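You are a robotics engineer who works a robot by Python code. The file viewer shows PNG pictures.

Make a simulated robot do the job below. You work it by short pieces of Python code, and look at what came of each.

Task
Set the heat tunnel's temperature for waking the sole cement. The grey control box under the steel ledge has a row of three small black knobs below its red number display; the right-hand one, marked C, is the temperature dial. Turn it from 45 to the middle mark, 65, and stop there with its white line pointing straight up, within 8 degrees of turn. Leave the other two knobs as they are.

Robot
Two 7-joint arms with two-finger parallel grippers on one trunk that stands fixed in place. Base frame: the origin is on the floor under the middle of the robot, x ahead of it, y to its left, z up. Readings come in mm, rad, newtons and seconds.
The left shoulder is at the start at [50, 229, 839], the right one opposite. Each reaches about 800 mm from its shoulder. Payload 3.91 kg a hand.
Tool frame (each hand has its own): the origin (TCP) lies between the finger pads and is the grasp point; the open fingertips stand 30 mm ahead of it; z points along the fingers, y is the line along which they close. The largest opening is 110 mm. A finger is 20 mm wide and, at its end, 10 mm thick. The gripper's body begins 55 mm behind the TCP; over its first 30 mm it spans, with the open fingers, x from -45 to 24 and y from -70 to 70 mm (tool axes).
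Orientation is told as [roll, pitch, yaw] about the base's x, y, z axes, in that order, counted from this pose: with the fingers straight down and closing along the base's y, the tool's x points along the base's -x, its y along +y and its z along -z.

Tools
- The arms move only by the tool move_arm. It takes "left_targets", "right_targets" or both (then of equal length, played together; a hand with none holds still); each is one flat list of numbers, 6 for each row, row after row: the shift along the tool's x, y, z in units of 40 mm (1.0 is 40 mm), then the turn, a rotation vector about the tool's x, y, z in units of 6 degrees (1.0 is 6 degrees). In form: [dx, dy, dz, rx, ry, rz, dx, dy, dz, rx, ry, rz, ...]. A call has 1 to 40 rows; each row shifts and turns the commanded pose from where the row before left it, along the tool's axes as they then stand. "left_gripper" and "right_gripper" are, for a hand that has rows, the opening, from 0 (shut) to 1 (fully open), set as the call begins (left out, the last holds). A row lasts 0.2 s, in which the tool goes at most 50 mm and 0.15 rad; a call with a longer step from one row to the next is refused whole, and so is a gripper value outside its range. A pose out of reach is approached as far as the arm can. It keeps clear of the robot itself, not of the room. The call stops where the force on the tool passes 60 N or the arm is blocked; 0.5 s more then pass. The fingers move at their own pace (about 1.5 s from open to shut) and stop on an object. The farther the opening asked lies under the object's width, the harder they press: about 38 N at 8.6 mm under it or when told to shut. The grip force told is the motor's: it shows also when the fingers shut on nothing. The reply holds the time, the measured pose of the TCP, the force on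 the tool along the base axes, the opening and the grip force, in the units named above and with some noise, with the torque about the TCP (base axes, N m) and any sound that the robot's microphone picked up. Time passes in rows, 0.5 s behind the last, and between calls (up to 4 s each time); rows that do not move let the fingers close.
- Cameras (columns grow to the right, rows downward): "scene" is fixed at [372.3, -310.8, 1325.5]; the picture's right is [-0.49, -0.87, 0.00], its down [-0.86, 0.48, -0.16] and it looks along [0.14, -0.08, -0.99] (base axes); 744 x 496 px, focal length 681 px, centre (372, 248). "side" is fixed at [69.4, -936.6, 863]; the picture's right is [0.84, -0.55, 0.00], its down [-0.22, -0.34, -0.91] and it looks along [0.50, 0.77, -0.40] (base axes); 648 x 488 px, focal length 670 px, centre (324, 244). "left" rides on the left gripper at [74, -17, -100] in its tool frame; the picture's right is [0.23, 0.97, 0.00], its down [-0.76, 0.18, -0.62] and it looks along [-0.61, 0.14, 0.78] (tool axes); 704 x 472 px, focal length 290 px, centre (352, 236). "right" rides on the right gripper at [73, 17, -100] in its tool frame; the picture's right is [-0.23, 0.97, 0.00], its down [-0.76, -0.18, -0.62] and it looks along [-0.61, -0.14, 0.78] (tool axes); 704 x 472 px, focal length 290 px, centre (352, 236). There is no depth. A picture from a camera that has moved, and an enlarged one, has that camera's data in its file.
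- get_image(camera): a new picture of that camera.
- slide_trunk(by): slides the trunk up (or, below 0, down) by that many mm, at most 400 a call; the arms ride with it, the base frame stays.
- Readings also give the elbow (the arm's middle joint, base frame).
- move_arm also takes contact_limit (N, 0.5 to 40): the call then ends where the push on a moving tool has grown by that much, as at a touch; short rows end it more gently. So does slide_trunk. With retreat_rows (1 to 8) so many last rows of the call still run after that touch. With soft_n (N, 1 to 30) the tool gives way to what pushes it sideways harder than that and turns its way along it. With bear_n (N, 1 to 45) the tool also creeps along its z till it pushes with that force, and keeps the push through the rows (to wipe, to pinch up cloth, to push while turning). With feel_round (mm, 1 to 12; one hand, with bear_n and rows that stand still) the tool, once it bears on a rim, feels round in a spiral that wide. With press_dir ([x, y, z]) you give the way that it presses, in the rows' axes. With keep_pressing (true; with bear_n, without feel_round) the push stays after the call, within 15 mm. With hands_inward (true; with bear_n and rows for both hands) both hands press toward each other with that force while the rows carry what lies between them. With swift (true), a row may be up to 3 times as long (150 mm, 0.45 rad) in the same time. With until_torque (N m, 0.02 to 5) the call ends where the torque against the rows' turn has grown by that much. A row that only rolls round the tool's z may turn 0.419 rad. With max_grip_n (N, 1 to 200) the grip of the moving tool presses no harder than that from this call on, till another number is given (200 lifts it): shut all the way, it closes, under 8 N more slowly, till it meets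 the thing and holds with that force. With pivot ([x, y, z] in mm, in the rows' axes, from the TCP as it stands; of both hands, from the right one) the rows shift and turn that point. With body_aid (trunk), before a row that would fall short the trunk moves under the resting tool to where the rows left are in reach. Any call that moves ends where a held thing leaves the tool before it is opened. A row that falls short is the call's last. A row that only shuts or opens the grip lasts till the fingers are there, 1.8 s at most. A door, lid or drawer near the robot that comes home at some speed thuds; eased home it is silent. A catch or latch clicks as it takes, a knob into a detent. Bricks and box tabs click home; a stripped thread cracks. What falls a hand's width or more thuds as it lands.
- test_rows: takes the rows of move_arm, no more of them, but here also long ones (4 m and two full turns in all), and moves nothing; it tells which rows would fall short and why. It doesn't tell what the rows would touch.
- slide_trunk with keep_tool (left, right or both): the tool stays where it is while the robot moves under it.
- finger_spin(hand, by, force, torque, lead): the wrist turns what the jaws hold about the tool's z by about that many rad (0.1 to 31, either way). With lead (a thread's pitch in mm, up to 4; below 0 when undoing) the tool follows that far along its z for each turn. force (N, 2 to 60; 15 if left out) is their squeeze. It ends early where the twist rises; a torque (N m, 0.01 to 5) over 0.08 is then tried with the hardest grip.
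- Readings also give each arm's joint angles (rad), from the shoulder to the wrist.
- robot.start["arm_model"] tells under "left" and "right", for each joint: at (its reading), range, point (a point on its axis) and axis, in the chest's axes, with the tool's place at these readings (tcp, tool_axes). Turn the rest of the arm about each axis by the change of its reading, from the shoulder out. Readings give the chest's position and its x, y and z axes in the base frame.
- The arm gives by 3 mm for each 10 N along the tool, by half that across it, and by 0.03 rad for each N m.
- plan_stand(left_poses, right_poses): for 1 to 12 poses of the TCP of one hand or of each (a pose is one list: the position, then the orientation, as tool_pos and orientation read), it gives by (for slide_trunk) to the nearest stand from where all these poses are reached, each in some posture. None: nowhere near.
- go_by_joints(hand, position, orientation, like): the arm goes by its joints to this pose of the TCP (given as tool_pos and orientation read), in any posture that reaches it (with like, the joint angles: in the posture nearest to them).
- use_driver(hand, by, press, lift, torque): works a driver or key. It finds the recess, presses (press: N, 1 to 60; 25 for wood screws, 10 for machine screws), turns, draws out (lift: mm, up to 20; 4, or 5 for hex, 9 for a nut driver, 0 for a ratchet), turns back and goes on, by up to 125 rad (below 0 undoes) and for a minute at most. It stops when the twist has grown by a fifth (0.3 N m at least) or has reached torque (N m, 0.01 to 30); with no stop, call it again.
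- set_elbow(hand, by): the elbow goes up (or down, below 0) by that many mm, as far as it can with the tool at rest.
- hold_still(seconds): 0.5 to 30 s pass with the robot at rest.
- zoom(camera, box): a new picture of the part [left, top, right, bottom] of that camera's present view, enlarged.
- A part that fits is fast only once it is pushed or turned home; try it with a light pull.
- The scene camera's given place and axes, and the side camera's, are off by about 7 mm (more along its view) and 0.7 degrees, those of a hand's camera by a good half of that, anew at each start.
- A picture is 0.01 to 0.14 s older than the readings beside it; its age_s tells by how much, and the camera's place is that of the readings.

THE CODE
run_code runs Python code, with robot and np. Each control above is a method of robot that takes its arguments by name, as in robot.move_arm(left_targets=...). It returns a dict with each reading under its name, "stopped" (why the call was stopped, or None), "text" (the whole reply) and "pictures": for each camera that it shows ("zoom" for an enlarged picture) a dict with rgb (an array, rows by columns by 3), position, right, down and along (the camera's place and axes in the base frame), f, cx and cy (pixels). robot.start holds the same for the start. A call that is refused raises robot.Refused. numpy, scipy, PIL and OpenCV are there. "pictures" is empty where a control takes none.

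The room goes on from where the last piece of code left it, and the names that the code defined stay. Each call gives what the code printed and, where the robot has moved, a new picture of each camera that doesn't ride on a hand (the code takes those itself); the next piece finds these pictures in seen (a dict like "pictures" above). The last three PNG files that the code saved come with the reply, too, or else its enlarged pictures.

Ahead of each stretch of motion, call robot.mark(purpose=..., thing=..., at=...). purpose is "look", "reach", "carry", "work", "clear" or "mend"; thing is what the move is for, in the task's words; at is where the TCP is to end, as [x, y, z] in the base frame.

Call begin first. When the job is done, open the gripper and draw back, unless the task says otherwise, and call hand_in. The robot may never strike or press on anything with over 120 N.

Request:
begin()

```text
The code runs in /workdir/runs/start0.
t: 0.0
left_tool_pos: [350.9, -25.0, 669.5]
left_orientation: [-0.001, 0.0, 0.001]
left_contact_force: [-0.1, 0.7, -0.1]
left_wrist_torque: [0.0, 0.0, -0.01]
left_gripper_width: 110.0
left_gripper_force: 0.0
left_joint angles: [1.21, 0.122, -1.155, 1.868, 1.306, -2.011, 1.609]
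left_elbow: [342.5, 250.2, 738.6]
right_tool_pos: [227.0, -348.5, 573.7]
right_orientation: [0.0, 0.001, 0.002]
right_contact_force: [-0.1, 0.5, 1.1]
right_wrist_torque: [0.01, 0.02, -0.02]
right_gripper_width: 109.9
right_gripper_force: 0.0
right_joint angles: [-0.716, 1.1, 0.525, 2.51, 1.169, -1.712, 0.63]
right_elbow: [-23.4, -508.5, 729.9]
trunk travel left (down, up): [-59.0, 444.0]
chest position: [0.3, -0.4, 839.5]
chest axes: [[1.0, 0.0, 0.0], [0.0, 1.0, 0.0], [0.0, 0.0, 1.0]]
at 0 s; pictures: scene, side
```

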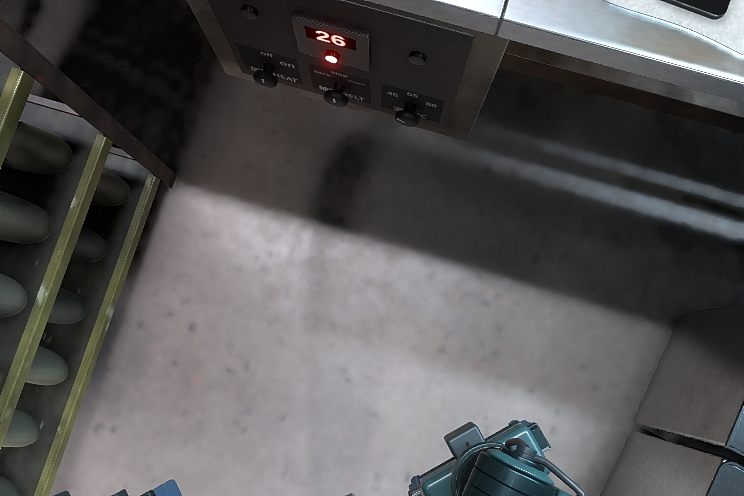

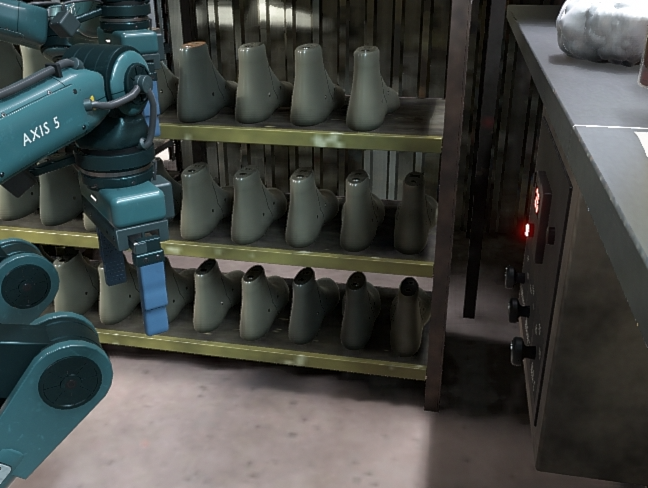

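```python
from PIL import Image
print(robot.start.keys())
print(robot.start['arm_model'])
P0=robot.start['pictures']
for k,v in P0.items(): print(k,{a:b for a,b in v.items() if a!='rgb'})
z1=robot.zoom(camera='scene',box=[220,0,480,160])['pictures']['zoom']
z2=robot.zoom(camera='scene',box=[360,70,460,140])['pictures']['zoom']
z3=robot.zoom(camera='side',box=[470,250,570,390])['pictures']['zoom']
for z in (z1,z2,z3): print(z['rgb'].shape,{a:b for a,b in z.items() if a!='rgb'})
def g(im,gam=0.6): return (255*(im/255.)**gam).astype(np.uint8)
for i,z in enumerate((z1,z2,z3)): Image.fromarray(g(z['rgb'])).save(f'z{i}.png')
```

```text
dict_keys(['stopped', 'text', 't', 'left_tool_pos', 'left_orientation', 'left_contact_force', 'left_wrist_torque', 'left_gripper_width', 'left_gripper_force', 'left_joint angles', 'left_elbow', 'right_tool_pos', 'right_orientation', 'right_contact_force', 'right_wrist_torque', 'right_gripper_width', 'right_gripper_force', 'right_joint angles', 'right_elbow', 'trunk travel left (down, up)', 'chest position', 'chest axes', 'pictures', 'arm_model'])
{'left': {'at': [1.20916, 0.12305, -1.15593, 1.86785, 1.30568, -2.0101, 1.60954], 'range': [[-1.15192, 2.96706], [-0.40143, 2.56563], [-2.56563, 2.56563], [0.03491, 2.51327], [-2.86234, 2.86234], [-2.00713, 2.00713], [-3.00197, 3.00197]], 'point': [[50.0, 164.6, 0.0], [50.0, 229.0, 0.0], [136.3, 240.4, -32.7], [342.7, 248.9, -102.1], [358.6, 159.1, -66.0], [351.4, -25.4, 20.7], [351.4, -25.4, -34.3]], 'axis': [[0.0, -1.0, 0.0], [0.3538, 0.0, 0.9353], [-0.9283, -0.1227, 0.3511], [-0.2775, -0.4, -0.8735], [0.0349, 0.9044, -0.4252], [-0.9993, 0.0385, -0.0001], [-0.0001, 0.0, 1.0]], 'slides': [False, False, False, False, False, False, False], 'tcp': [351.5, -25.4, -169.3], 'tool_axes': [[-1.0, -0.0002, -0.0001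], [-0.0002, 1.0, 0.0], [0.0001, 0.0, -1.0]]}, 'right': {'at': [-0.71489, 1.09956, 0.52569, 2.50996, 1.16902, -1.71304, 0.63041], 'range': [[-1.15192, 2.96706], [-0.40143, 2.56563], [-2.56563, 2.56563], [0.03491, 2.51327], [-2.86234, 2.86234], [-2.00713, 2.00713], [-3.00197, 3.00197]], 'point': [[50.0, -164.6, 0.0], [50.0, -229.0, 0.0], [22.3, -311.9, -31.9], [-23.3, -509.8, -110.9], [65.1, -467.9, -105.0], [228.1, -348.6, -76.2], [228.1, -348.6, -131.2]], 'axis': [[0.0, -1.0, 0.0], [-0.7552, 0.0, 0.6555], [-0.2976, -0.891, -0.3428], [0.1263, -0.3926, 0.911], [0.7989, 0.5847, 0.1413], [0.5906, -0.807, -0.0003], [-0.0005, 0.0, -1.0]], 'slides': [False, False, False, False, False, False, False], 'tcp': [228.0, -348.6, -266.2], 'tool_axes': [[-1.0, -0.0015, 0.0005], [-0.0015, 1.0, 0.0], [-0.0005, 0.0, -1.0]]}}
scene {'position': array([ 372.3, -310.8, 1325.5]), 'right': array([-0.4864, -0.8737,  0.    ]), 'down': array([-0.8625,  0.4802, -0.1599]), 'along': array([ 0.1397, -0.0778, -0.9871]), 'f': 681.4, 'cx': 372.0, 'cy': 248.0, 'age_s': 0.026}
right {'position': array([ 155.1, -330.6,  674.2]), 'right': array([2.242e-01, 9.746e-01, 3.000e-04]), 'down': array([ 0.7631, -0.1757,  0.622 ]), 'along': array([ 0.6062, -0.1392, -0.7831]), 'f': 289.6, 'cx': 352.0, 'cy': 236.0, 'age_s': 0.024}
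left {'position': array([277.4, -41.6, 769.9]), 'right': array([-0.2273,  0.9738,  0.0016]), 'down': array([0.7618, 0.1769, 0.6232]), 'along': array([ 0.6066,  0.1428, -0.782 ]), 'f': 289.6, 'cx': 352.0, 'cy': 236.0, 'age_s': 0.04}
side {'position': array([  69.4, -936.6,  863. ]), 'right': array([ 0.8363, -0.5483,  0.    ]), 'down': array([-0.2213, -0.3375, -0.9149]), 'along': array([ 0.5016,  0.7652, -0.4036]), 'f': 670.4, 'cx': 324.0, 'cy': 244.0, 'age_s': 0.023}
(496, 744, 3) {'position': array([ 372.3, -310.8, 1325.5]), 'right': array([-0.4864, -0.8737,  0.    ]), 'down': array([-0.8625,  0.4802, -0.1599]), 'along': array([ 0.1397, -0.0778, -0.9871]), 'f': 1949.8, 'cx': 435.0, 'cy': 709.7, 'age_s': 0.026}
(496, 744, 3) {'position': array([ 372.3, -310.8, 1325.5]), 'right': array([-0.4864, -0.8737,  0.    ]), 'down': array([-0.8625,  0.4802, -0.1599]), 'along': array([ 0.1397, -0.0778, -0.9871]), 'f': 4828.0, 'cx': 102.7, 'cy': 1261.3, 'age_s': 0.026}
(488, 648, 3) {'position': array([  69.4, -936.6,  863. ]), 'right': array([ 0.8363, -0.5483,  0.    ]), 'down': array([-0.2213, -0.3375, -0.9149]), 'along': array([ 0.5016,  0.7652, -0.4036]), 'f': 2336.8, 'cx': -359.2, 'cy': -20.9, 'age_s': 0.023}
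at 0 s; pictures: z0.png, z1.png, z2.png
```

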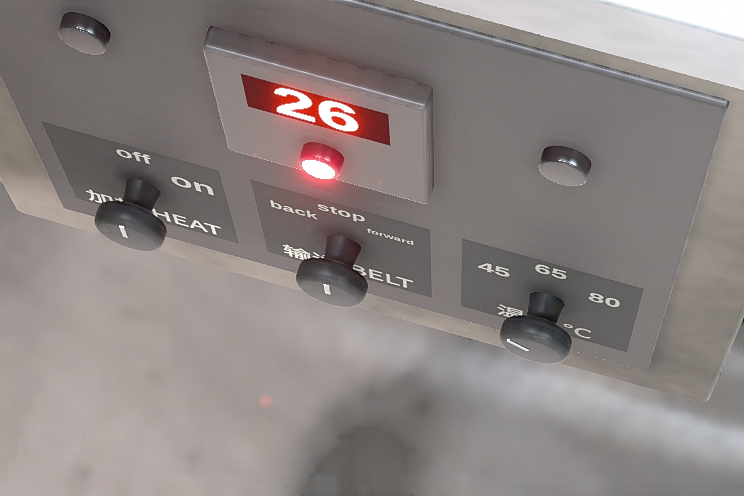

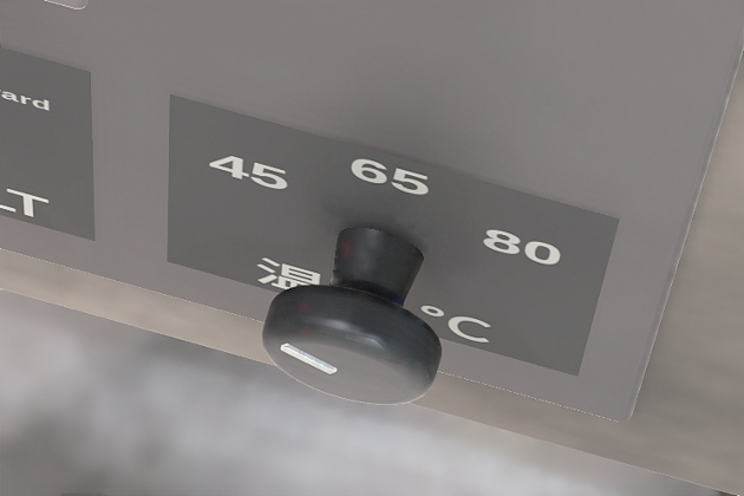

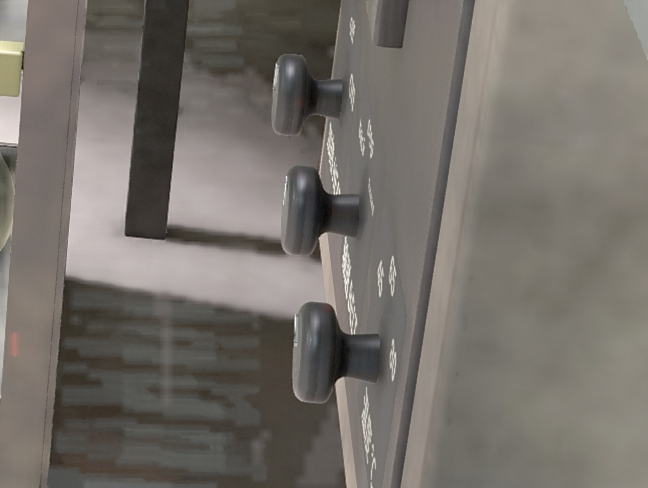

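```python
def ray(p,u,v):
    d=p['along']+p['right']*(u-p['cx'])/p['f']+p['down']*(v-p['cy'])/p['f']
    return np.array(p['position'],float),d/np.linalg.norm(d)
def tri(*rs):
    A=np.zeros((3,3));b=np.zeros(3)
    for o,d in rs:
        M=np.eye(3)-np.outer(d,d);A+=M;b+=M@o
    x=np.linalg.solve(A,b)
    return x,[round(float(np.linalg.norm(np.cross(x-o,d))),1) for o,d in rs]
def proj(p,X):
    d=np.array(X)-p['position'];z=d@p['along']
    return np.array([p['cx']+p['f']*(d@p['right'])/z,p['cy']+p['f']*(d@p['down'])/z]).T
np.set_printoptions(precision=3,suppress=True)
for n,a,b in [('k1',(130,226),(289,95)),('k2',(332,282),(301,211)),('k3',(535,339),(314,353)),('b3',(547,301),(378,358)),('65',(550,271),(393,276)),('80',(604,301),(393,361)),('45',(494,270),(380,278)),('off',(133,156),(353,93)),('l3',(517,345),(296,330)),('l2',(327,289),(286,187)),('l1',(123,231),(276,75))]:
    print(n,tri(ray(z1,*a),ray(z3,*b)))
for c in('left','right'):
    Image.fromarray(g(P0[c]['rgb'])).save(f'{c}.png')
```

```text
k1 (array([ 772.422, -363.81 ,  431.242]), [6.3, 6.3])
k2 (array([ 699.872, -435.509,  432.6  ]), [5.8, 5.8])
k3 (array([ 627.436, -506.43 ,  434.017]), [5.5, 5.5])
b3 (array([ 641.364, -520.889,  434.846]), [5.1, 5.1])
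65 (array([ 643.182, -521.273,  466.328]), [5.7, 5.7])
80 (array([ 623.265, -540.263,  450.778]), [5.3, 5.3])
45 (array([ 661.7  , -502.589,  449.996]), [5.7, 5.7])
off (array([ 799.217, -379.085,  432.706]), [10.3, 10.3])
l3 (array([ 628.195, -496.897,  437.63 ]), [5.2, 5.2])
l2 (array([ 694.873, -430.722,  441.967]), [5.4, 5.4])
l1 (array([ 768.11 , -359.273,  439.692]), [6.1, 6.1])
at 0 s; pictures: left.png, right.png
```

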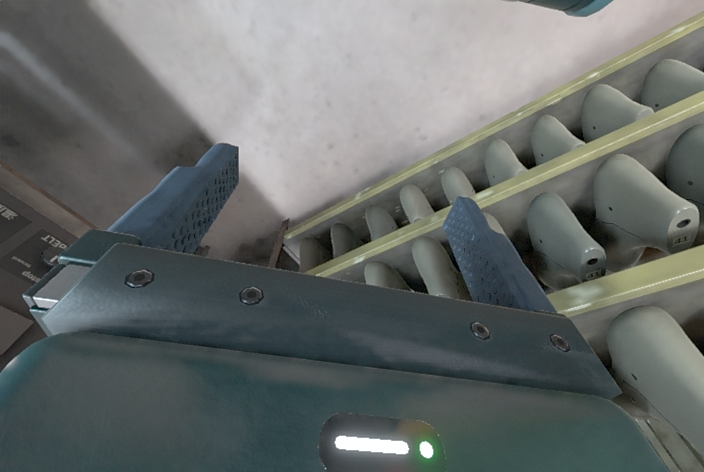

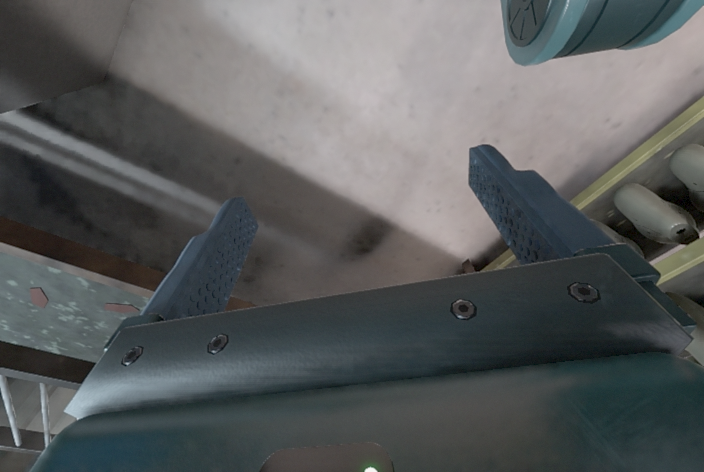

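```python
from scipy.spatial.transform import Rotation as Rot
def onplane(r,p0,n):
    o,d=r; return o+d*((p0-o)@n)/(d@n)
up=np.array([0,0,1.])
# horizontal edges of the panel in scene -> yaw
for a,b in [((42,122),(643,290)),((360,0),(728,101)),((130,226),(535,339))]:
    A=onplane(ray(z1,*a),np.array([0,0,450.]),up);B=onplane(ray(z1,*b),np.array([0,0,450.]),up)
    print('yaw of row',np.degrees(np.arctan2(*(A-B)[1::-1])))
yaw=np.radians(-45.3)
n=np.array([np.cos(yaw),np.sin(yaw),0]); rt=np.cross(n,up)
K=np.array([627.4,-506.4,434]); F=K-7*n
def ang(p,a,b,F):
    A=onplane(ray(p,*a),F,n);B=onplane(ray(p,*b),F,n);d=B-A
    return np.degrees(np.arctan2(d@rt,d@up)),np.linalg.norm(d)
print(ang(z2,(335,371),(283,347),F),ang(z1,(327,294),(327,285),F),ang(z1,(125,237),(122,226),F))
R0=np.diag([-1.,1,-1])
def R_of(o): return Rot.from_euler('xyz',o).as_matrix()@R0
def o_of(R): return Rot.from_matrix(R@R0.T).as_euler('xyz')
def Rg(roll,n=n):
    z=n;x=-up;x=x-z*(x@z);x/=np.linalg.norm(x);y=np.cross(z,x)
    return np.column_stack([x,y,z])@Rot.from_euler('z',roll,degrees=True).as_matrix()
# ledge seam
print('ledge',tri(ray(P0['scene'],504,17),ray(P0['side'],573,126)))
for rolls in [(-30,30),(-60,1),(1,60)]:
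    poses=[list(F-n*d)+list(o_of(Rg(r))) for d,r in [(90,rolls[0]),(10,rolls[0]),(10,rolls[1]),(100,rolls[1])]]
    print(rolls,robot.plan_stand(right_poses=poses)['text'])
```

```text
yaw of row 44.46360208904047
yaw of row 44.461801274882795
yaw of row 44.598358759920345
(np.float64(-64.04066641952969), np.float64(11.562884354124472)) (np.float64(3.265977316909851), np.float64(11.764501073638812)) (np.float64(3.121469871821834), np.float64(13.295388303523936))
ledge (array([ 584.737, -569.288,  721.524]), [8.1, 8.1])
(-30, 30) by: None
(-60, 1) by: None
(1, 60) by: None
at 0 s; pictures: scene, side
```

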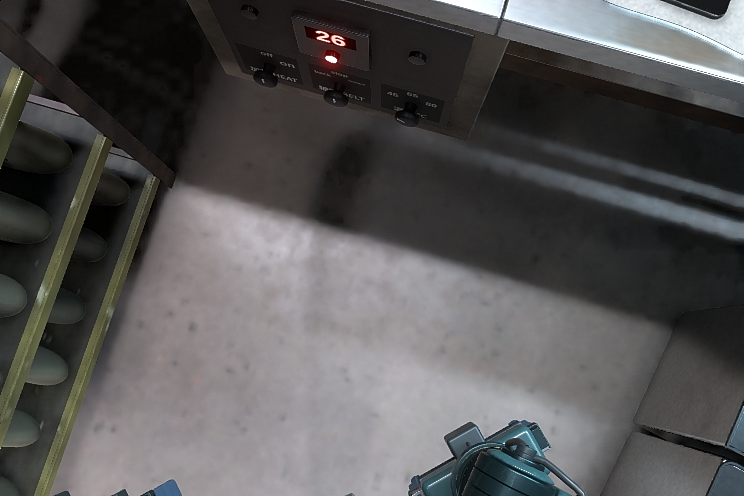

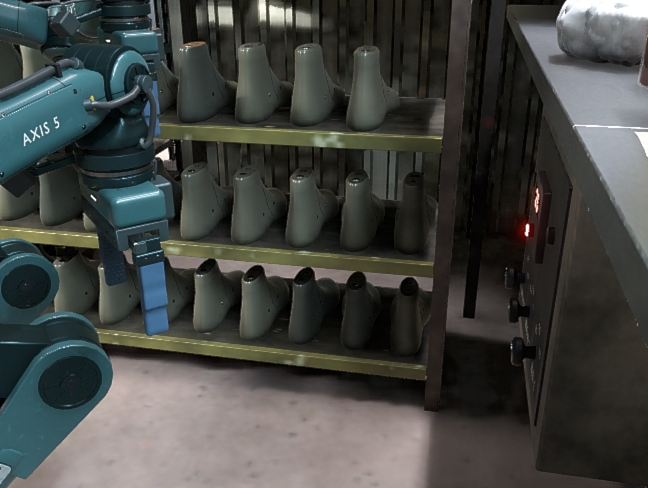

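```python
from scipy.optimize import least_squares
yaw=np.radians(-45.5)
n=np.array([np.cos(yaw),np.sin(yaw),0]); rt=np.cross(n,up);F=K-7*n
AM=robot.start['arm_model']
def fk(q,h='right',chest=np.array([0.3,-0.4,839.5])):
    m=AM[h];R=np.eye(3);t=np.zeros(3);pts=[]
    for i in range(7):
        p=np.array(m['point'][i]);a=np.array(m['axis'][i]);a=a/np.linalg.norm(a)
        pts.append(R@p+t+chest)
        Ri=Rot.from_rotvec(a*(q[i]-m['at'][i])).as_matrix()
        t=t+R@(p-Ri@p);R=R@Ri
    return R@np.array(m['tcp'])+t+chest,R@np.array(m['tool_axes']).T,np.array(pts)
q0=np.array(robot.start['right_joint angles'])
for e in [0.035,0.1,0.2,0.3,0.5,0.8,1.0]:
    q=q0.copy();q[3]=e;p=fk(q)[2];print(e,np.linalg.norm(p[5]-p[1]))
for dz in(0,-59):
    print(dz,np.linalg.norm(F-200*n-np.array([50,-229,839.5+dz])))
for d in (150,90,40,10):
    for r in (-30,30,150,-150,90,-90):
        print(d,r,o_of(Rg(r,n)),robot.plan_stand(right_poses=[[float(x) for x in list(F-n*d)+list(o_of(Rg(r,n)))]])['text'])
```

```text
0.035 610.6265789572165
0.1 611.2560651658503
0.2 610.9642184078706
0.3 609.1456912314206
0.5 600.9505996882122
0.8 577.4448382478328
1.0 554.5274590278294
0 606.7624303678739
-59 569.0278085523844
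150 -30 [-1.571 -1.047  0.777] by: 0.0
150 30 [ 1.571 -1.047 -2.365] by: 0.0
150 150 [ 1.571  1.047 -2.365] by: 0.0
150 -150 [-1.571  1.047  0.777] by: 0.0
150 90 [ 1.571  0.    -2.365] by: 0.0
150 -90 [-1.571  0.     0.777] by: 0.0
90 -30 [-1.571 -1.047  0.777] by: 0.0
90 30 [ 1.571 -1.047 -2.365] by: 0.0
90 150 [ 1.571  1.047 -2.365] by: 0.0
90 -150 [-1.571  1.047  0.777] by: 0.0
90 90 [ 1.571  0.    -2.365] by: 0.0
90 -90 [-1.571  0.     0.777] by: 0.0
40 -30 [-1.571 -1.047  0.777] by: None
40 30 [ 1.571 -1.047 -2.365] by: None
40 150 [ 1.571  1.047 -2.365] by: None
40 -150 [-1.571  1.047  0.777] by: None
40 90 [ 1.571  0.    -2.365] by: None
40 -90 [-1.571  0.     0.777] by: None
10 -30 [-1.571 -1.047  0.777] by: None
10 30 [ 1.571 -1.047 -2.365] by: None
10 150 [ 1.571  1.047 -2.365] by: None
10 -150 [-1.571  1.047  0.777] by: None
10 90 [ 1.571  0.    -2.365] by: None
10 -90 [-1.571  0.     0.777] by: None
at 0 s; pictures: scene, side
```

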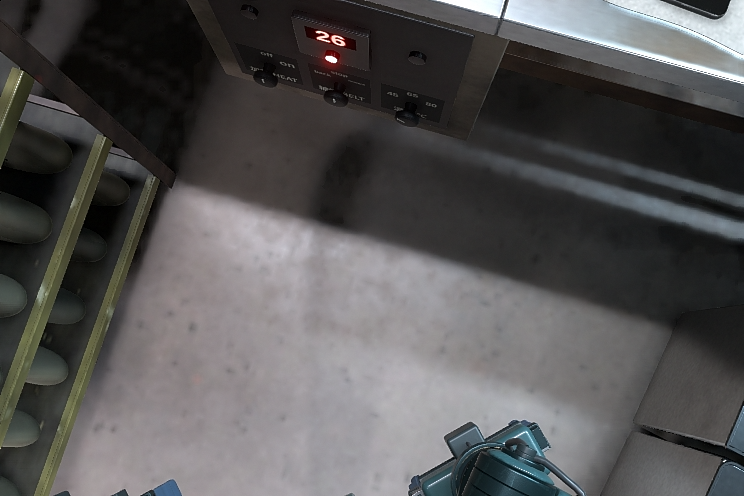

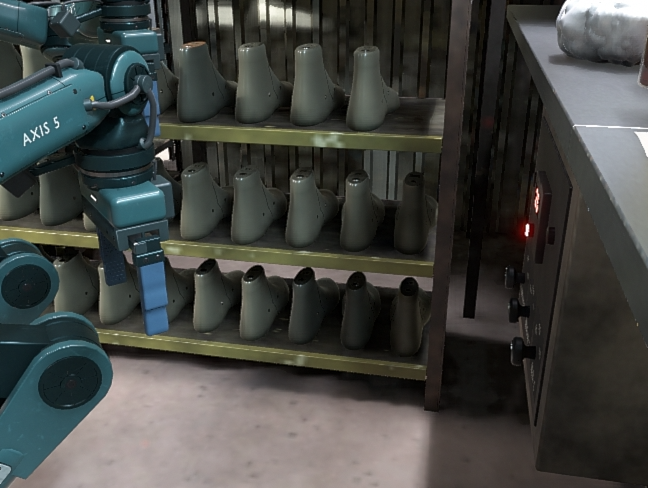

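```python
from scipy.spatial.transform import Slerp
def rows_from(poses):
    out=[]
    for (p0,Ra),(p1,Rb) in zip(poses[:-1],poses[1:]):
        out+=list(Ra.T@(p1-p0)/40)+list(np.degrees(Rot.from_matrix(Ra.T@Rb).as_rotvec())/6)
    return [float(x) for x in out]
def seg(a,b,N,ease=True):
    s=np.linspace(0,1,N+1)
    if ease: s=0.5*s+0.5*(3*s**2-2*s**3)
    sl=Slerp([0,1],Rot.from_matrix([a[1],b[1]]))
    return [(a[0]+(b[0]-a[0])*t,sl(min(t,1)).as_matrix()) for t in s]
def pose(r): return np.array(r['right_tool_pos'],float),R_of(r['right_orientation'])
S=pose(robot.start)
for dz in (0,55):
  for r0,r1 in [(-32,32),(-64,0)]:
    o=up*dz
    A=(F-n*85+o,Rg(r0,n));B=(F-n*5+o,Rg(r0,n));C=(F-n*5+o,Rg(r1,n));D=(F-n*120+o,Rg(r1,n))
    path=seg(S,A,18)+seg(A,B,4)[1:]+seg(B,C,10)[1:]+seg(C,D,4)[1:]
    print(dz,r0,np.degrees(Rot.from_matrix(S[1].T@A[1]).magnitude()),robot.test_rows(right_targets=rows_from(path))['text'])
```

```text
0 -32 90.84934458923723 every row is in reach
0 -64 91.49506828351277 every row is in reach
55 -32 90.84934458923723 every row is in reach
55 -64 91.49506828351277 every row is in reach
at 0 s; pictures: scene, side
```

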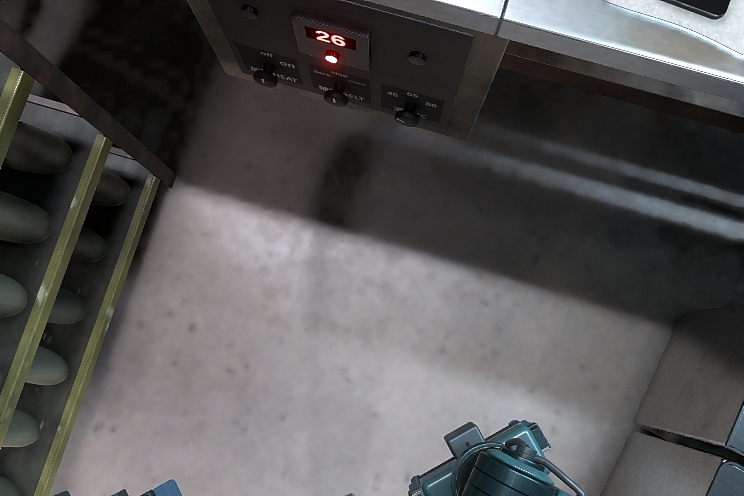

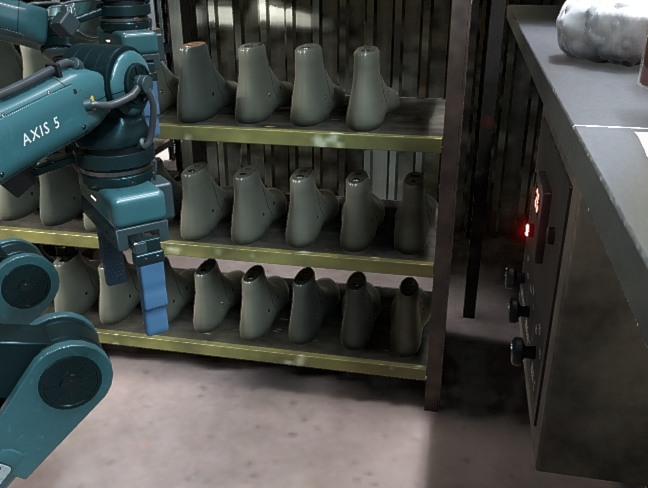

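```python
A=(F-n*70,Rg(-32,n))
robot.mark(purpose='reach',thing='temperature dial',at=[float(x) for x in A[0]])
r=robot.slide_trunk(by=-50);print(r['text'])
path=seg(pose(r),A,15)
r=robot.move_arm(right_targets=rows_from(path),right_gripper=0.55);print(r['text']);print(A[0],o_of(A[1]))
cmd=A
h1=robot.get_image(camera='right')['pictures']['right'];rA=r
Image.fromarray(g(h1['rgb'])).save('h1.png')
u,v=proj(h1,F);print(u,v)
hz1=robot.zoom(camera='right',box=[int(u-75),int(v-50),int(u+75),int(v+50)])['pictures']['zoom']
Image.fromarray(g(hz1['rgb'])).save('hz1.png')
```

```text
t: 1.2
left_tool_pos: [351.2, -25.6, 621.4]
left_orientation: [-0.001, 0.0, 0.001]
left_contact_force: [-0.2, 0.2, -0.7]
left_wrist_torque: [-0.01, -0.01, 0.01]
left_gripper_width: 110.0
left_gripper_force: 0.0
left_joint angles: [1.211, 0.122, -1.155, 1.868, 1.307, -2.011, 1.609]
left_elbow: [342.5, 249.9, 686.9]
right_tool_pos: [227.5, -348.3, 523.1]
right_orientation: [0.0, 0.001, 0.002]
right_contact_force: [-0.2, -0.3, 0.0]
right_wrist_torque: [-0.01, -0.01, -0.01]
right_gripper_width: 109.9
right_gripper_force: 0.1
right_joint angles: [-0.716, 1.1, 0.525, 2.51, 1.168, -1.712, 0.63]
right_elbow: [-25.7, -510.5, 677.7]
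trunk travel left (down, up): [-9.0, 494.0]
chest position: [-0.2, 0.2, 789.6]
chest axes: [[1.0, 0.0, 0.0], [0.0, 1.0, 0.0], [0.0, 0.0, 1.0]]
t: 5.2
left_tool_pos: [351.9, -25.6, 620.1]
left_orientation: [-0.001, 0.0, 0.001]
left_contact_force: [-0.4, 0.5, 0.7]
left_wrist_torque: [0.0, 0.04, -0.03]
left_gripper_width: 110.0
left_gripper_force: 0.1
left_joint angles: [1.21, 0.124, -1.157, 1.868, 1.306, -2.009, 1.609]
left_elbow: [342.5, 249.9, 686.9]
right_tool_pos: [574.3, -451.9, 433.2]
right_orientation: [-1.566, -1.012, 0.77]
right_contact_force: [0.5, 0.2, -0.3]
right_wrist_torque: [-0.04, -0.02, -0.01]
right_gripper_width: 60.3
right_gripper_force: 0.1
right_joint angles: [0.403, 0.557, -0.677, 1.134, -1.023, -1.101, 1.389]
right_elbow: [170.5, -382.9, 546.4]
right joints allow a turn about the tool's z of: [1.745, -4.712]
trunk travel left (down, up): [-9.0, 494.0]
chest position: [-0.2, 0.2, 789.4]
chest axes: [[1.0, 0.0, 0.0], [0.0, 1.0, 0.0], [0.0, 0.0, 1.0]]
[ 573.43 -451.48  434.  ] [-1.571 -1.012  0.777]
352.2161870196187 160.78110281878884
at 5 s; pictures: scene, side, h1.png, hz1.png
```

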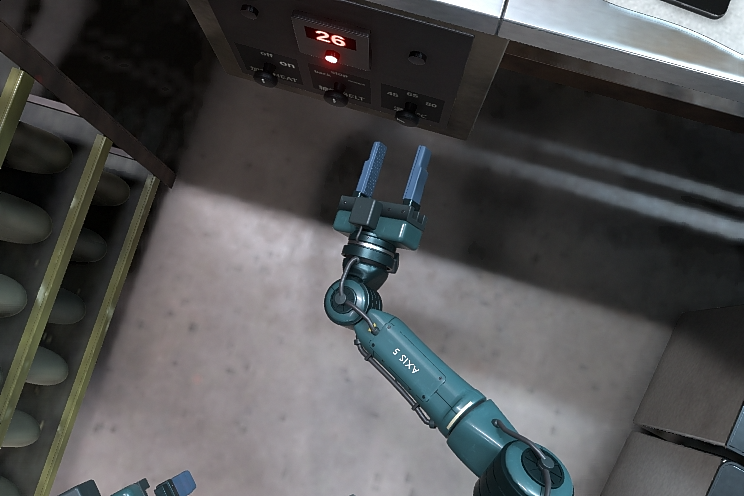

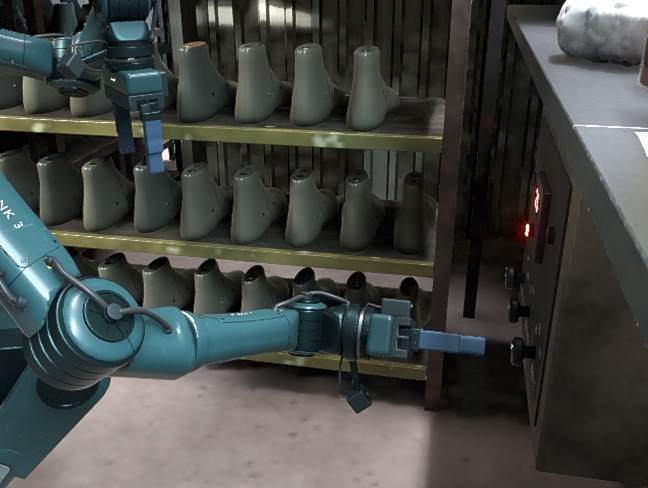

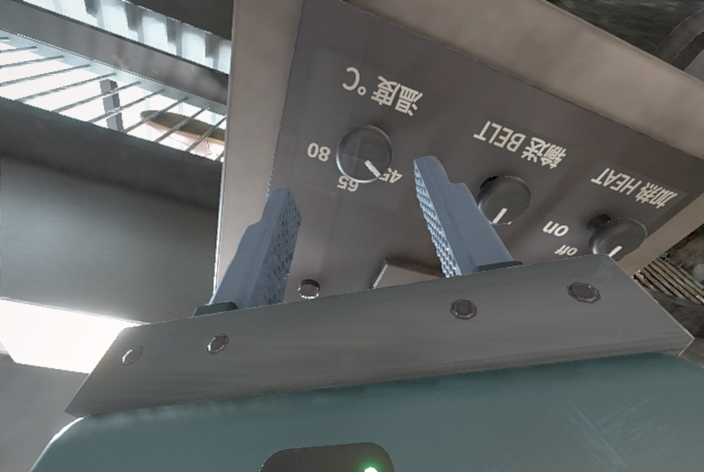

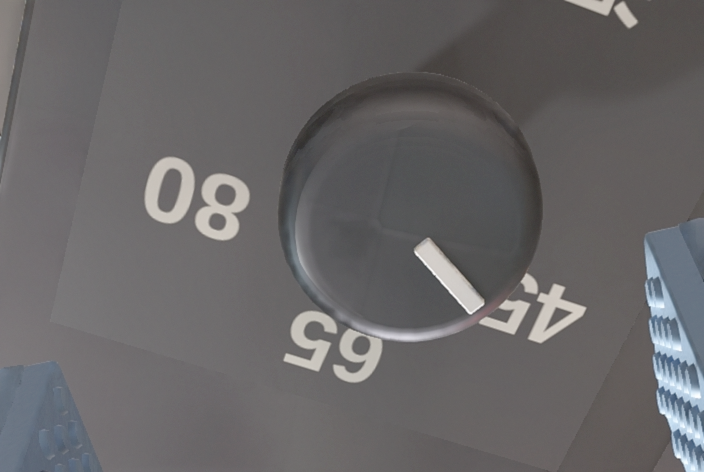

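```python
from PIL import ImageDraw
s2=robot.zoom(camera='scene',box=[335,85,470,175])['pictures']['zoom']
d2=robot.zoom(camera='side',box=[440,305,550,388])['pictures']['zoom']
hz2=robot.zoom(camera='right',box=[255,100,465,240])['pictures']['zoom']
pA,RA=pose(rA);w=rA['right_gripper_width']/2
tips=[pA+RA@np.array([x,y,30]) for y in(-w-10,-w,w,w+10) for x in(-10,10)]
for nm,p in(('s2',s2),('d2',d2),('hz2',hz2)):
    im=Image.fromarray(g(p['rgb']));d=ImageDraw.Draw(im)
    for i,t in enumerate(tips):
        u,v=proj(p,t);d.ellipse([u-2,v-2,u+2,v+2],fill='red');d.text((u+3,v),str(i),fill='yellow')
    im.save(nm+'.png');print(nm,proj(p,np.array(tips)).round(0).tolist())
print(tri(ray(hz1,410.5,206.5),ray(z1,535,339)),tri(ray(hz1,410.5,206.5),ray(z3,314,353)))
```

```text
s2 [[461.0, 376.0], [498.0, 409.0], [425.0, 373.0], [463.0, 405.0], [220.0, 355.0], [260.0, 387.0], [187.0, 352.0], [227.0, 384.0]]
d2 [[258.0, 188.0], [249.0, 294.0], [255.0, 189.0], [246.0, 293.0], [241.0, 194.0], [233.0, 290.0], [239.0, 194.0], [230.0, 290.0]]
hz2 [[106.0, 408.0], [58.0, 304.0], [164.0, 397.0], [120.0, 291.0], [534.0, 323.0], [520.0, 204.0], [600.0, 310.0], [592.0, 189.0]]
(array([ 634.686, -507.678,  432.001]), [3.6, 3.6]) (array([ 628.589, -499.039,  428.157]), [0.1, 0.1])
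at 5 s; pictures: s2.png, d2.png, hz2.png
```

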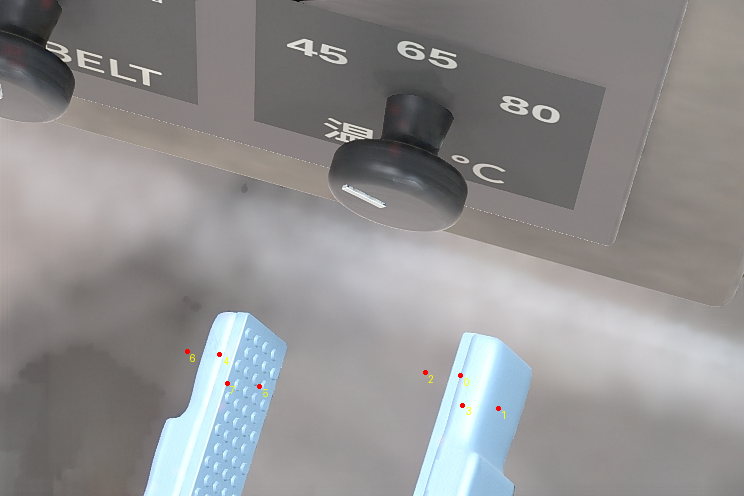

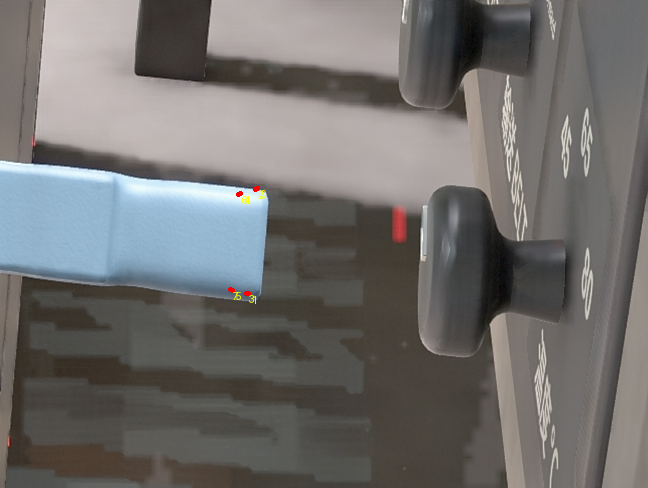

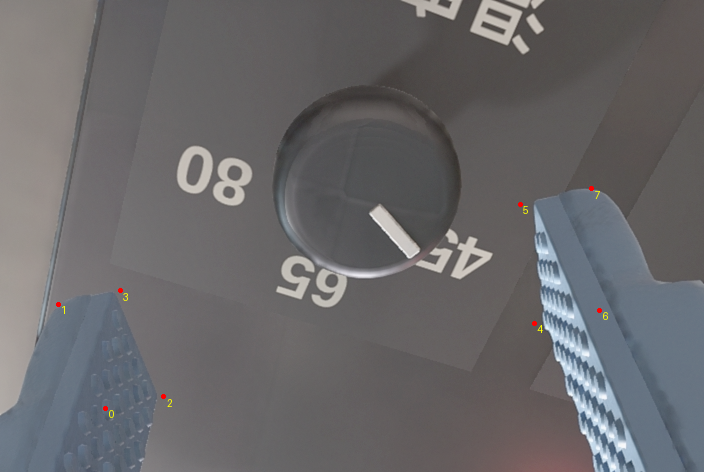

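```python
def corr(p,du,dv,fref):
    q=dict(p);q['cx']=p['cx']+du*p['f']/fref;q['cy']=p['cy']+dv*p['f']/fref;return q
cs=lambda p:corr(p,32.5,-40,s2['f']);cd=lambda p:corr(p,11,4.5,d2['f']);ch=lambda p:corr(p,3.3,0,hz2['f'])
rs=[ray(cs(s2),398,185),ray(cd(d2),458,271),ray(ch(hz2),367.5,181.5)]
print(tri(*rs),tri(rs[0],rs[1]),tri(rs[0],rs[2]),tri(rs[1],rs[2]))
K=tri(*rs)[0]
print('dia',139/s2['f']*((K-s2['position'])@s2['along']),170/d2['f']*((K-d2['position'])@d2['along']),187/hz2['f']*((K-hz2['position'])@hz2['along']))
L={}
for nm,a,b,c in[('65',(427,54),(587,142),(312,282)),('80',(530,109),(588,284),(214,176)),('line',(364,196),(424,233),(394,231))]:
    X,e=tri(ray(cs(s2),*a),ray(cd(d2),*b),ray(ch(hz2),*c));L[nm]=X;print(nm,X,e,(X-K)@np.array([rt,up,n]).T)
F=K+n*((L['line']-K)@n)
print('line angle',ang(ch(hz1),(422,244),(478,308),F))
print('label top edge',ang(ch(hz2),(471,371),(111,263),L['65']),'side edges',ang(ch(hz2),(165,0),(111,263),L['65']))
def rect(p,C,half=(60,45),s=7):
    xs=(np.arange(2*half[0]*s)+.5)/s-half[0];ys=half[1]-(np.arange(2*half[1]*s)+.5)/s
    X=C+xs[None,:,None]*rt+ys[:,None,None]*up
    uv=proj(p,X.reshape(-1,3)).reshape(len(ys),len(xs),2).astype(np.float32)-.5
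    import cv2
    return cv2.remap(p['rgb'],uv[...,0],uv[...,1],cv2.INTER_CUBIC)
Image.fromarray(g(rect(ch(hz2),F))).save('r1.png')
hz3=robot.zoom(camera='right',box=[270,20,690,300])['pictures']['zoom']
Image.fromarray(g(rect(ch(hz3),F-rt*95,(150,60),4))).save('r2.png')
```

```text
(array([ 627.824, -498.793,  428.79 ]), [0.6, 0.9, 0.6]) (array([ 627.396, -498.767,  429.744]), [0.5, 0.5]) (array([ 628.243, -499.363,  428.421]), [0.0, 0.0]) (array([ 627.572, -498.363,  428.572]), [0.7, 0.7])
dia 34.62746413130857 34.088951876485005 34.48067945615655
65 [ 642.85  -513.897  462.153] [1.2, 1.2, 0.3] [-0.131 33.362 21.305]
80 [ 623.796 -532.796  445.893] [0.9, 1.1, 0.5] [26.706 17.103 21.429]
line [ 627.875 -489.234  433.155] [0.7, 0.8, 0.3] [-6.736  4.365 -6.783]
line angle (np.float64(-59.38129676963411), np.float64(11.838856122483403))
label top edge (np.float64(90.26706966353062), np.float64(86.02133299334035)) side edges (np.float64(-0.8133711376370465), np.float64(56.16853839196271))
at 5 s; pictures: r1.png, r2.png
```

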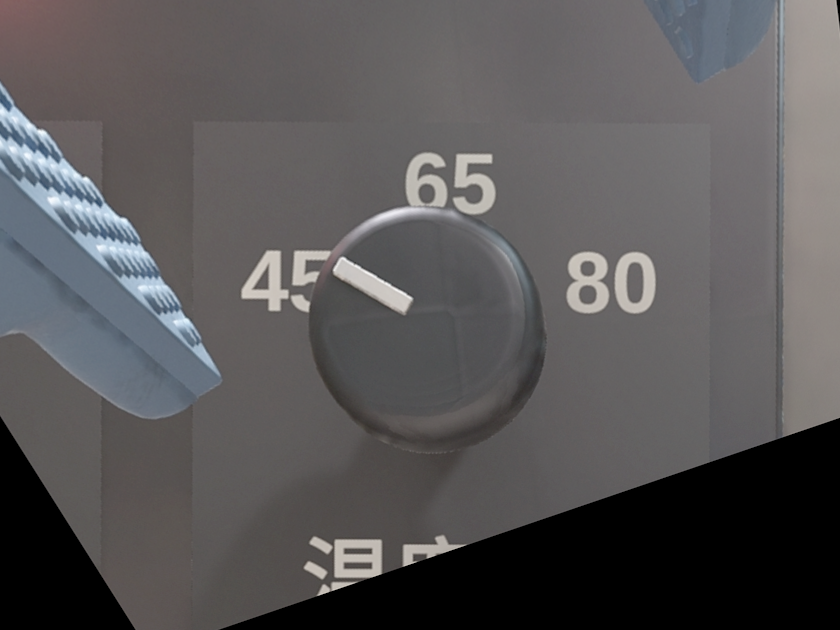

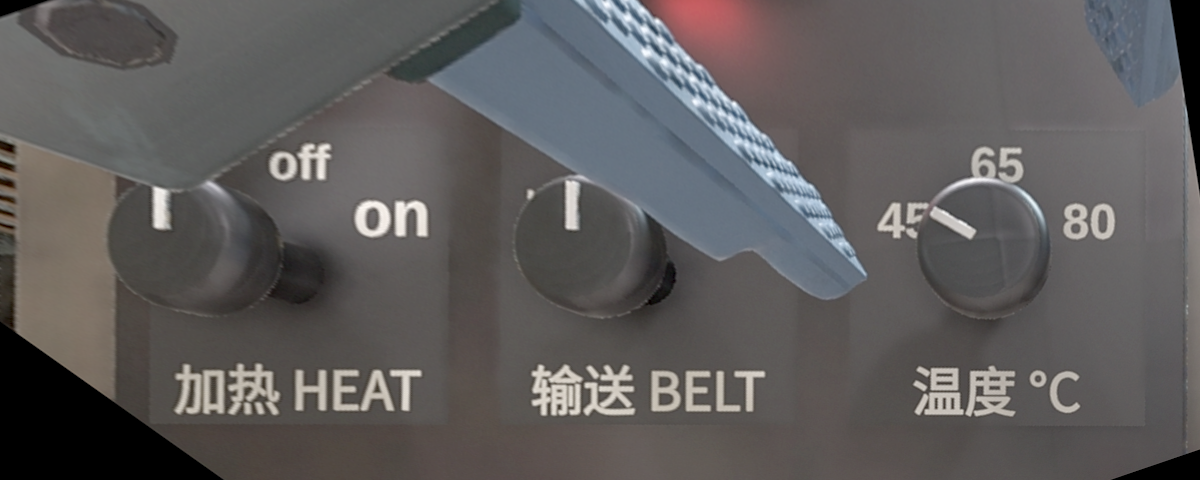

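```python
B=(K-17*n,Rg(-32,n))
robot.mark(purpose='reach',thing='temperature dial',at=[float(x) for x in B[0]])
p0=pA;d=B[0]-p0;ax=n*(d@n);lat=d-ax
ss=[0,.2,.42,.64,.82,.94,1]
path=[(p0+ax*s+lat*min(1,s/0.6),B[1]) for s in ss]
r=robot.move_arm(right_targets=rows_from(path),right_gripper=0.45,contact_limit=10)
def show(r): print(r['stopped'],'\n'.join(l for l in r['text'].split('\n') if not l.startswith(('left','chest','trunk'))))
show(r);print(B[0]);rB=r
hz4=robot.zoom(camera='right',box=[240,130,480,290])['pictures']['zoom']
s4=robot.zoom(camera='scene',box=[335,85,470,175])['pictures']['zoom']
d4=robot.zoom(camera='side',box=[440,305,550,388])['pictures']['zoom']
for nm,p in(('s4',cs(s4)),('d4',cd(d4)),('hz4',ch(hz4))):
    im=Image.fromarray(g(p['rgb']));d=ImageDraw.Draw(im);u,v=proj(p,pose(r)[0]+17*n);d.ellipse([u-2,v-2,u+2,v+2],fill='red');im.save(nm+'.png');print(u,v)
```

```text
None t: 8.0
right_tool_pos: [616.8, -486.9, 431.3]
right_orientation: [-1.566, -1.014, 0.773]
right_contact_force: [0.1, -0.1, 0.4]
right_wrist_torque: [-0.01, 0.01, -0.03]
right_gripper_width: 49.2
right_gripper_force: 0.0
right_joint angles: [0.567, 0.492, -0.702, 0.817, -1.087, -0.956, 1.518]
right_elbow: [213.8, -363.6, 564.8]
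right joints allow a turn about the tool's z of: [1.396, -4.712]
[ 615.909 -486.668  428.79 ]
396.28915729009515 179.97503207840464
466.86361353988457 262.29023619202866
329.21307864251264 226.77742736593837
at 8 s; pictures: scene, side, s4.png, d4.png, hz4.png
```

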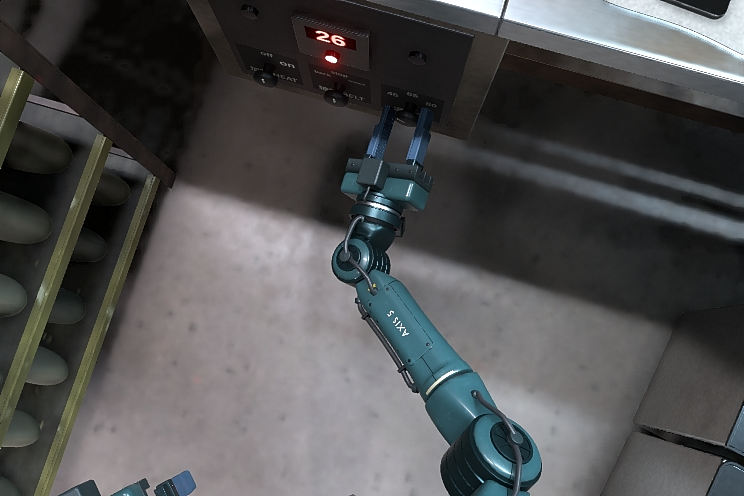

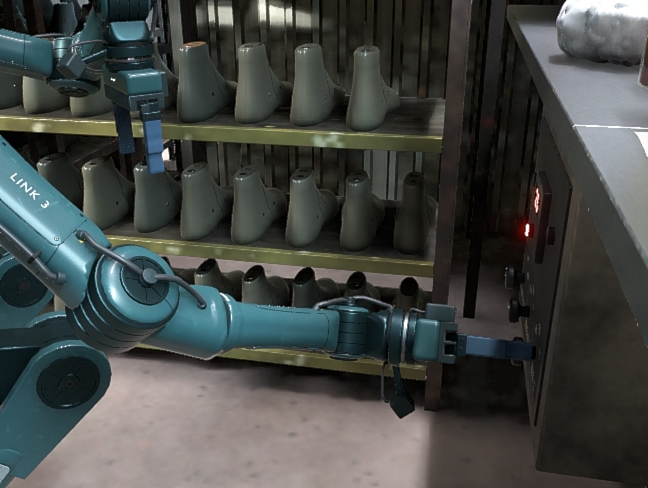

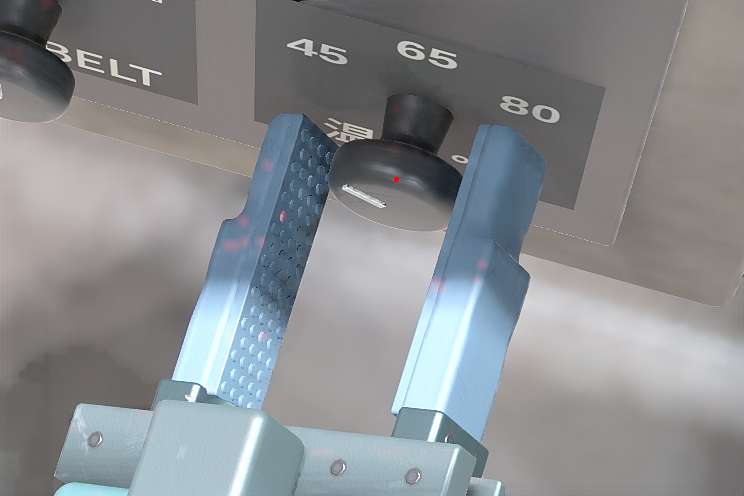

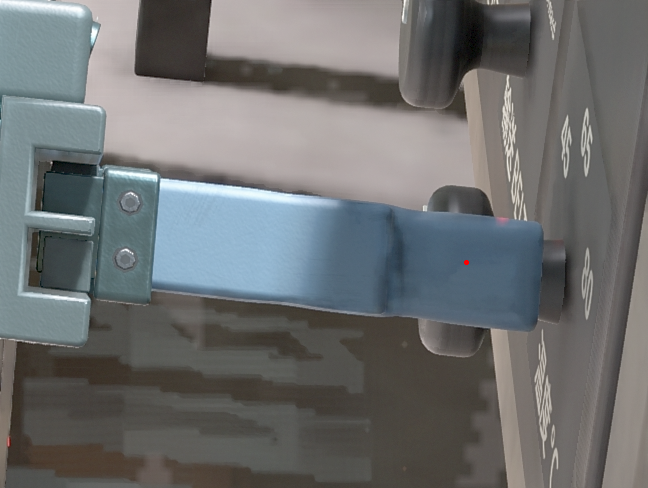

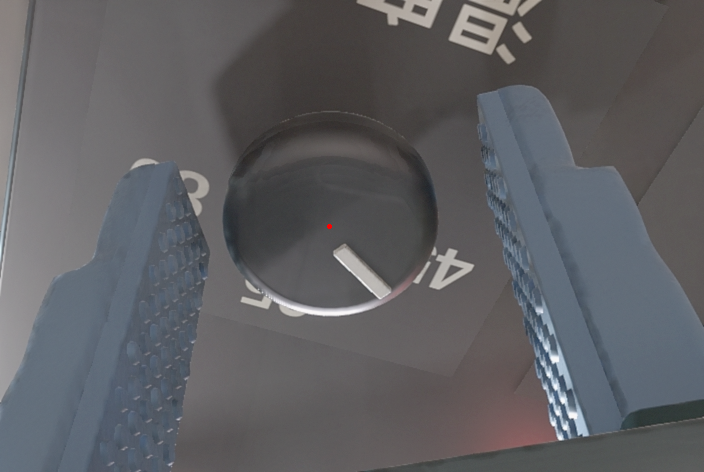

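```python
print(tri(ray(cs(s2),398,185),ray(cd(d2),458,271),ray(ch(hz2),367.5,181.5),ray(ch(hz4),330.5,213.5)))
robot.mark(purpose='reach',thing='temperature dial',at=[float(x) for x in B[0]])
pB=pose(rB)[0];t=pB-up*1.8-n*0.4
r=robot.move_arm(right_targets=rows_from([(pB,B[1])]+[(t,B[1])]*5),right_gripper=0,max_grip_n=20)
show(r);rG=r
hz5=robot.zoom(camera='right',box=[240,130,480,290])['pictures']['zoom']
Image.fromarray(g(hz5['rgb'])).save('hz5.png');Image.fromarray(g(rect(ch(hz5),F))).save('r5.png')
```

```text
(array([ 627.833, -498.892,  428.68 ]), [0.5, 1.0, 0.5, 0.3])
None t: 9.1
right_tool_pos: [615.0, -488.8, 429.4]
right_orientation: [-1.572, -1.012, 0.775]
right_contact_force: [-1.8, -0.4, 2.3]
right_mean force: [-1.8, -0.89, 1.39]
right_wrist_torque: [0.07, 0.04, 0.04]
right_gripper_width: 33.6
right_gripper_force: 19.1
right_joint angles: [0.564, 0.492, -0.702, 0.815, -1.093, -0.96, 1.525]
right_elbow: [209.8, -364.4, 562.7]
right joints allow a turn about the tool's z of: [1.396, -4.712]
at 9 s; pictures: scene, side, hz5.png, r5.png
```

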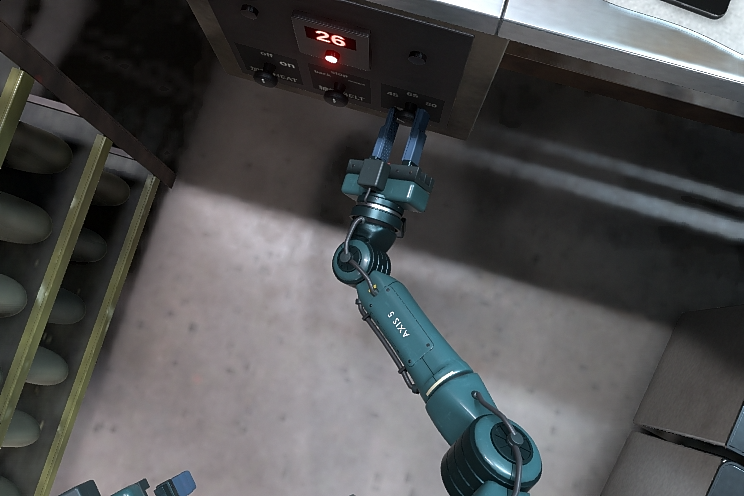

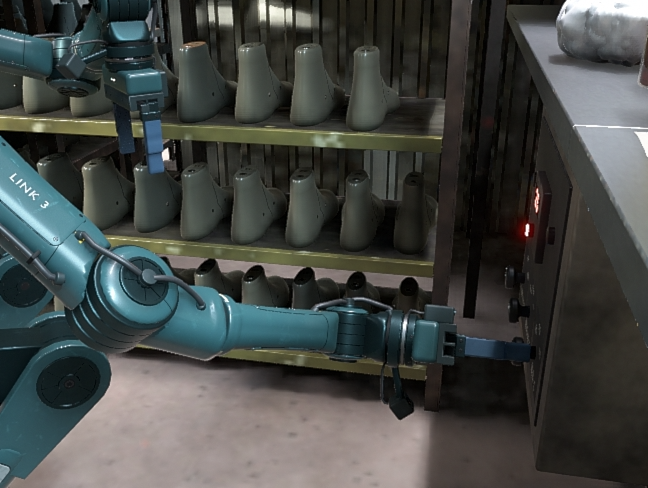

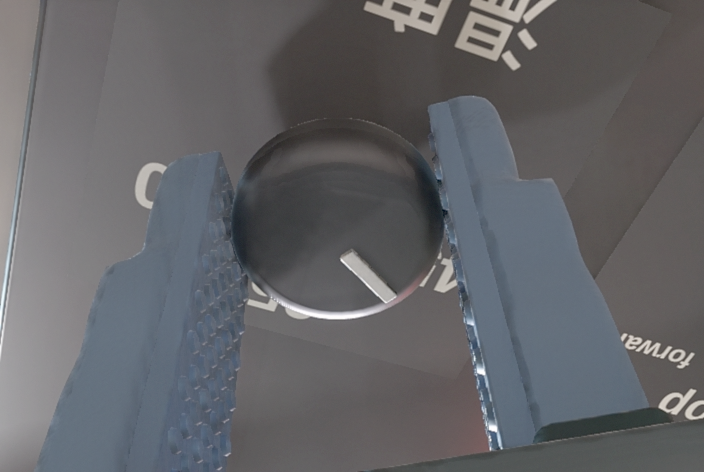

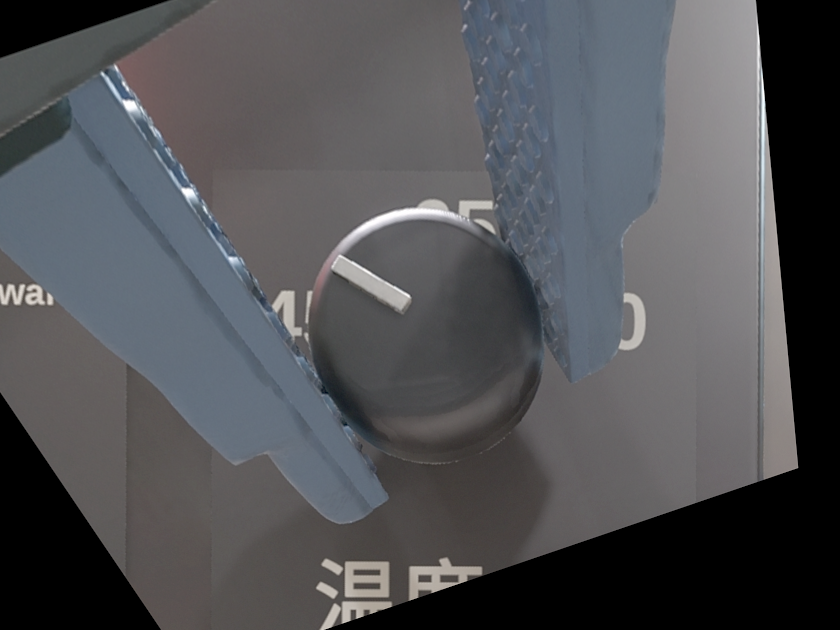

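```python
robot.mark(purpose='work',thing='temperature dial',at=[float(x) for x in pose(rG)[0]])
steps=[.5,.9,1.1,1.25,1.25,1.25,1.25,1.1,.9,.5];print(sum(steps)*6)
r=robot.move_arm(right_targets=[x for s in steps for x in (0,0,0,0,0,s)],until_torque=0.8)
show(r);rT=r
print('rolled',np.degrees(Rot.from_matrix(pose(rG)[1].T@pose(r)[1]).as_rotvec()))
import cv2
def line_angle(p,C,s=7):
    im=rect(p,C,(20,20),s).astype(float);gr=im.min(2)
    yy,xx=np.mgrid[:gr.shape[0],:gr.shape[1]];rr=np.hypot(xx-20*s,yy-20*s)/s
    m=((gr>0.6*np.percentile(gr[rr<12],99))&(rr<13)).astype(np.uint8)
    k,lab,st,_=cv2.connectedComponentsWithStats(m);i=1+np.argmax(st[1:,4])
    P=np.c_[xx[lab==i]-20*s,20*s-yy[lab==i]]/s;c=P.mean(0);v=np.linalg.svd(P-c,full_matrices=False)[2][0]
    v*=np.sign(v@c);return np.degrees(np.arctan2(*v)),c
hz6=robot.zoom(camera='right',box=[240,130,480,290])['pictures']['zoom']
print(line_angle(ch(hz5),F),line_angle(ch(hz6),F))
Image.fromarray(g(hz6['rgb'])).save('hz6.png');Image.fromarray(g(rect(ch(hz6),F))).save('r6.png')
```

```text
60.0
None t: 11.5
right_tool_pos: [616.1, -487.5, 429.2]
right_orientation: [1.575, -1.08, -2.372]
right_contact_force: [1.9, 0.9, 3.6]
right_wrist_torque: [-0.12, -0.06, -0.04]
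right_gripper_width: 33.6
right_gripper_force: 18.7
right_joint angles: [0.539, 0.45, -0.583, 0.805, -1.19, -0.92, 2.552]
right_elbow: [213.2, -352.7, 554.3]
right joints allow a turn about the tool's z of: [0.349, -5.76]
heard: click
rolled [ 0.043 -0.079 60.137]
(np.float64(-59.43659585628649), array([-6.416,  4.344])) (np.float64(62.8219808039733), array([1.872, 8.789]))
at 12 s; pictures: scene, side, hz6.png, r6.png
```

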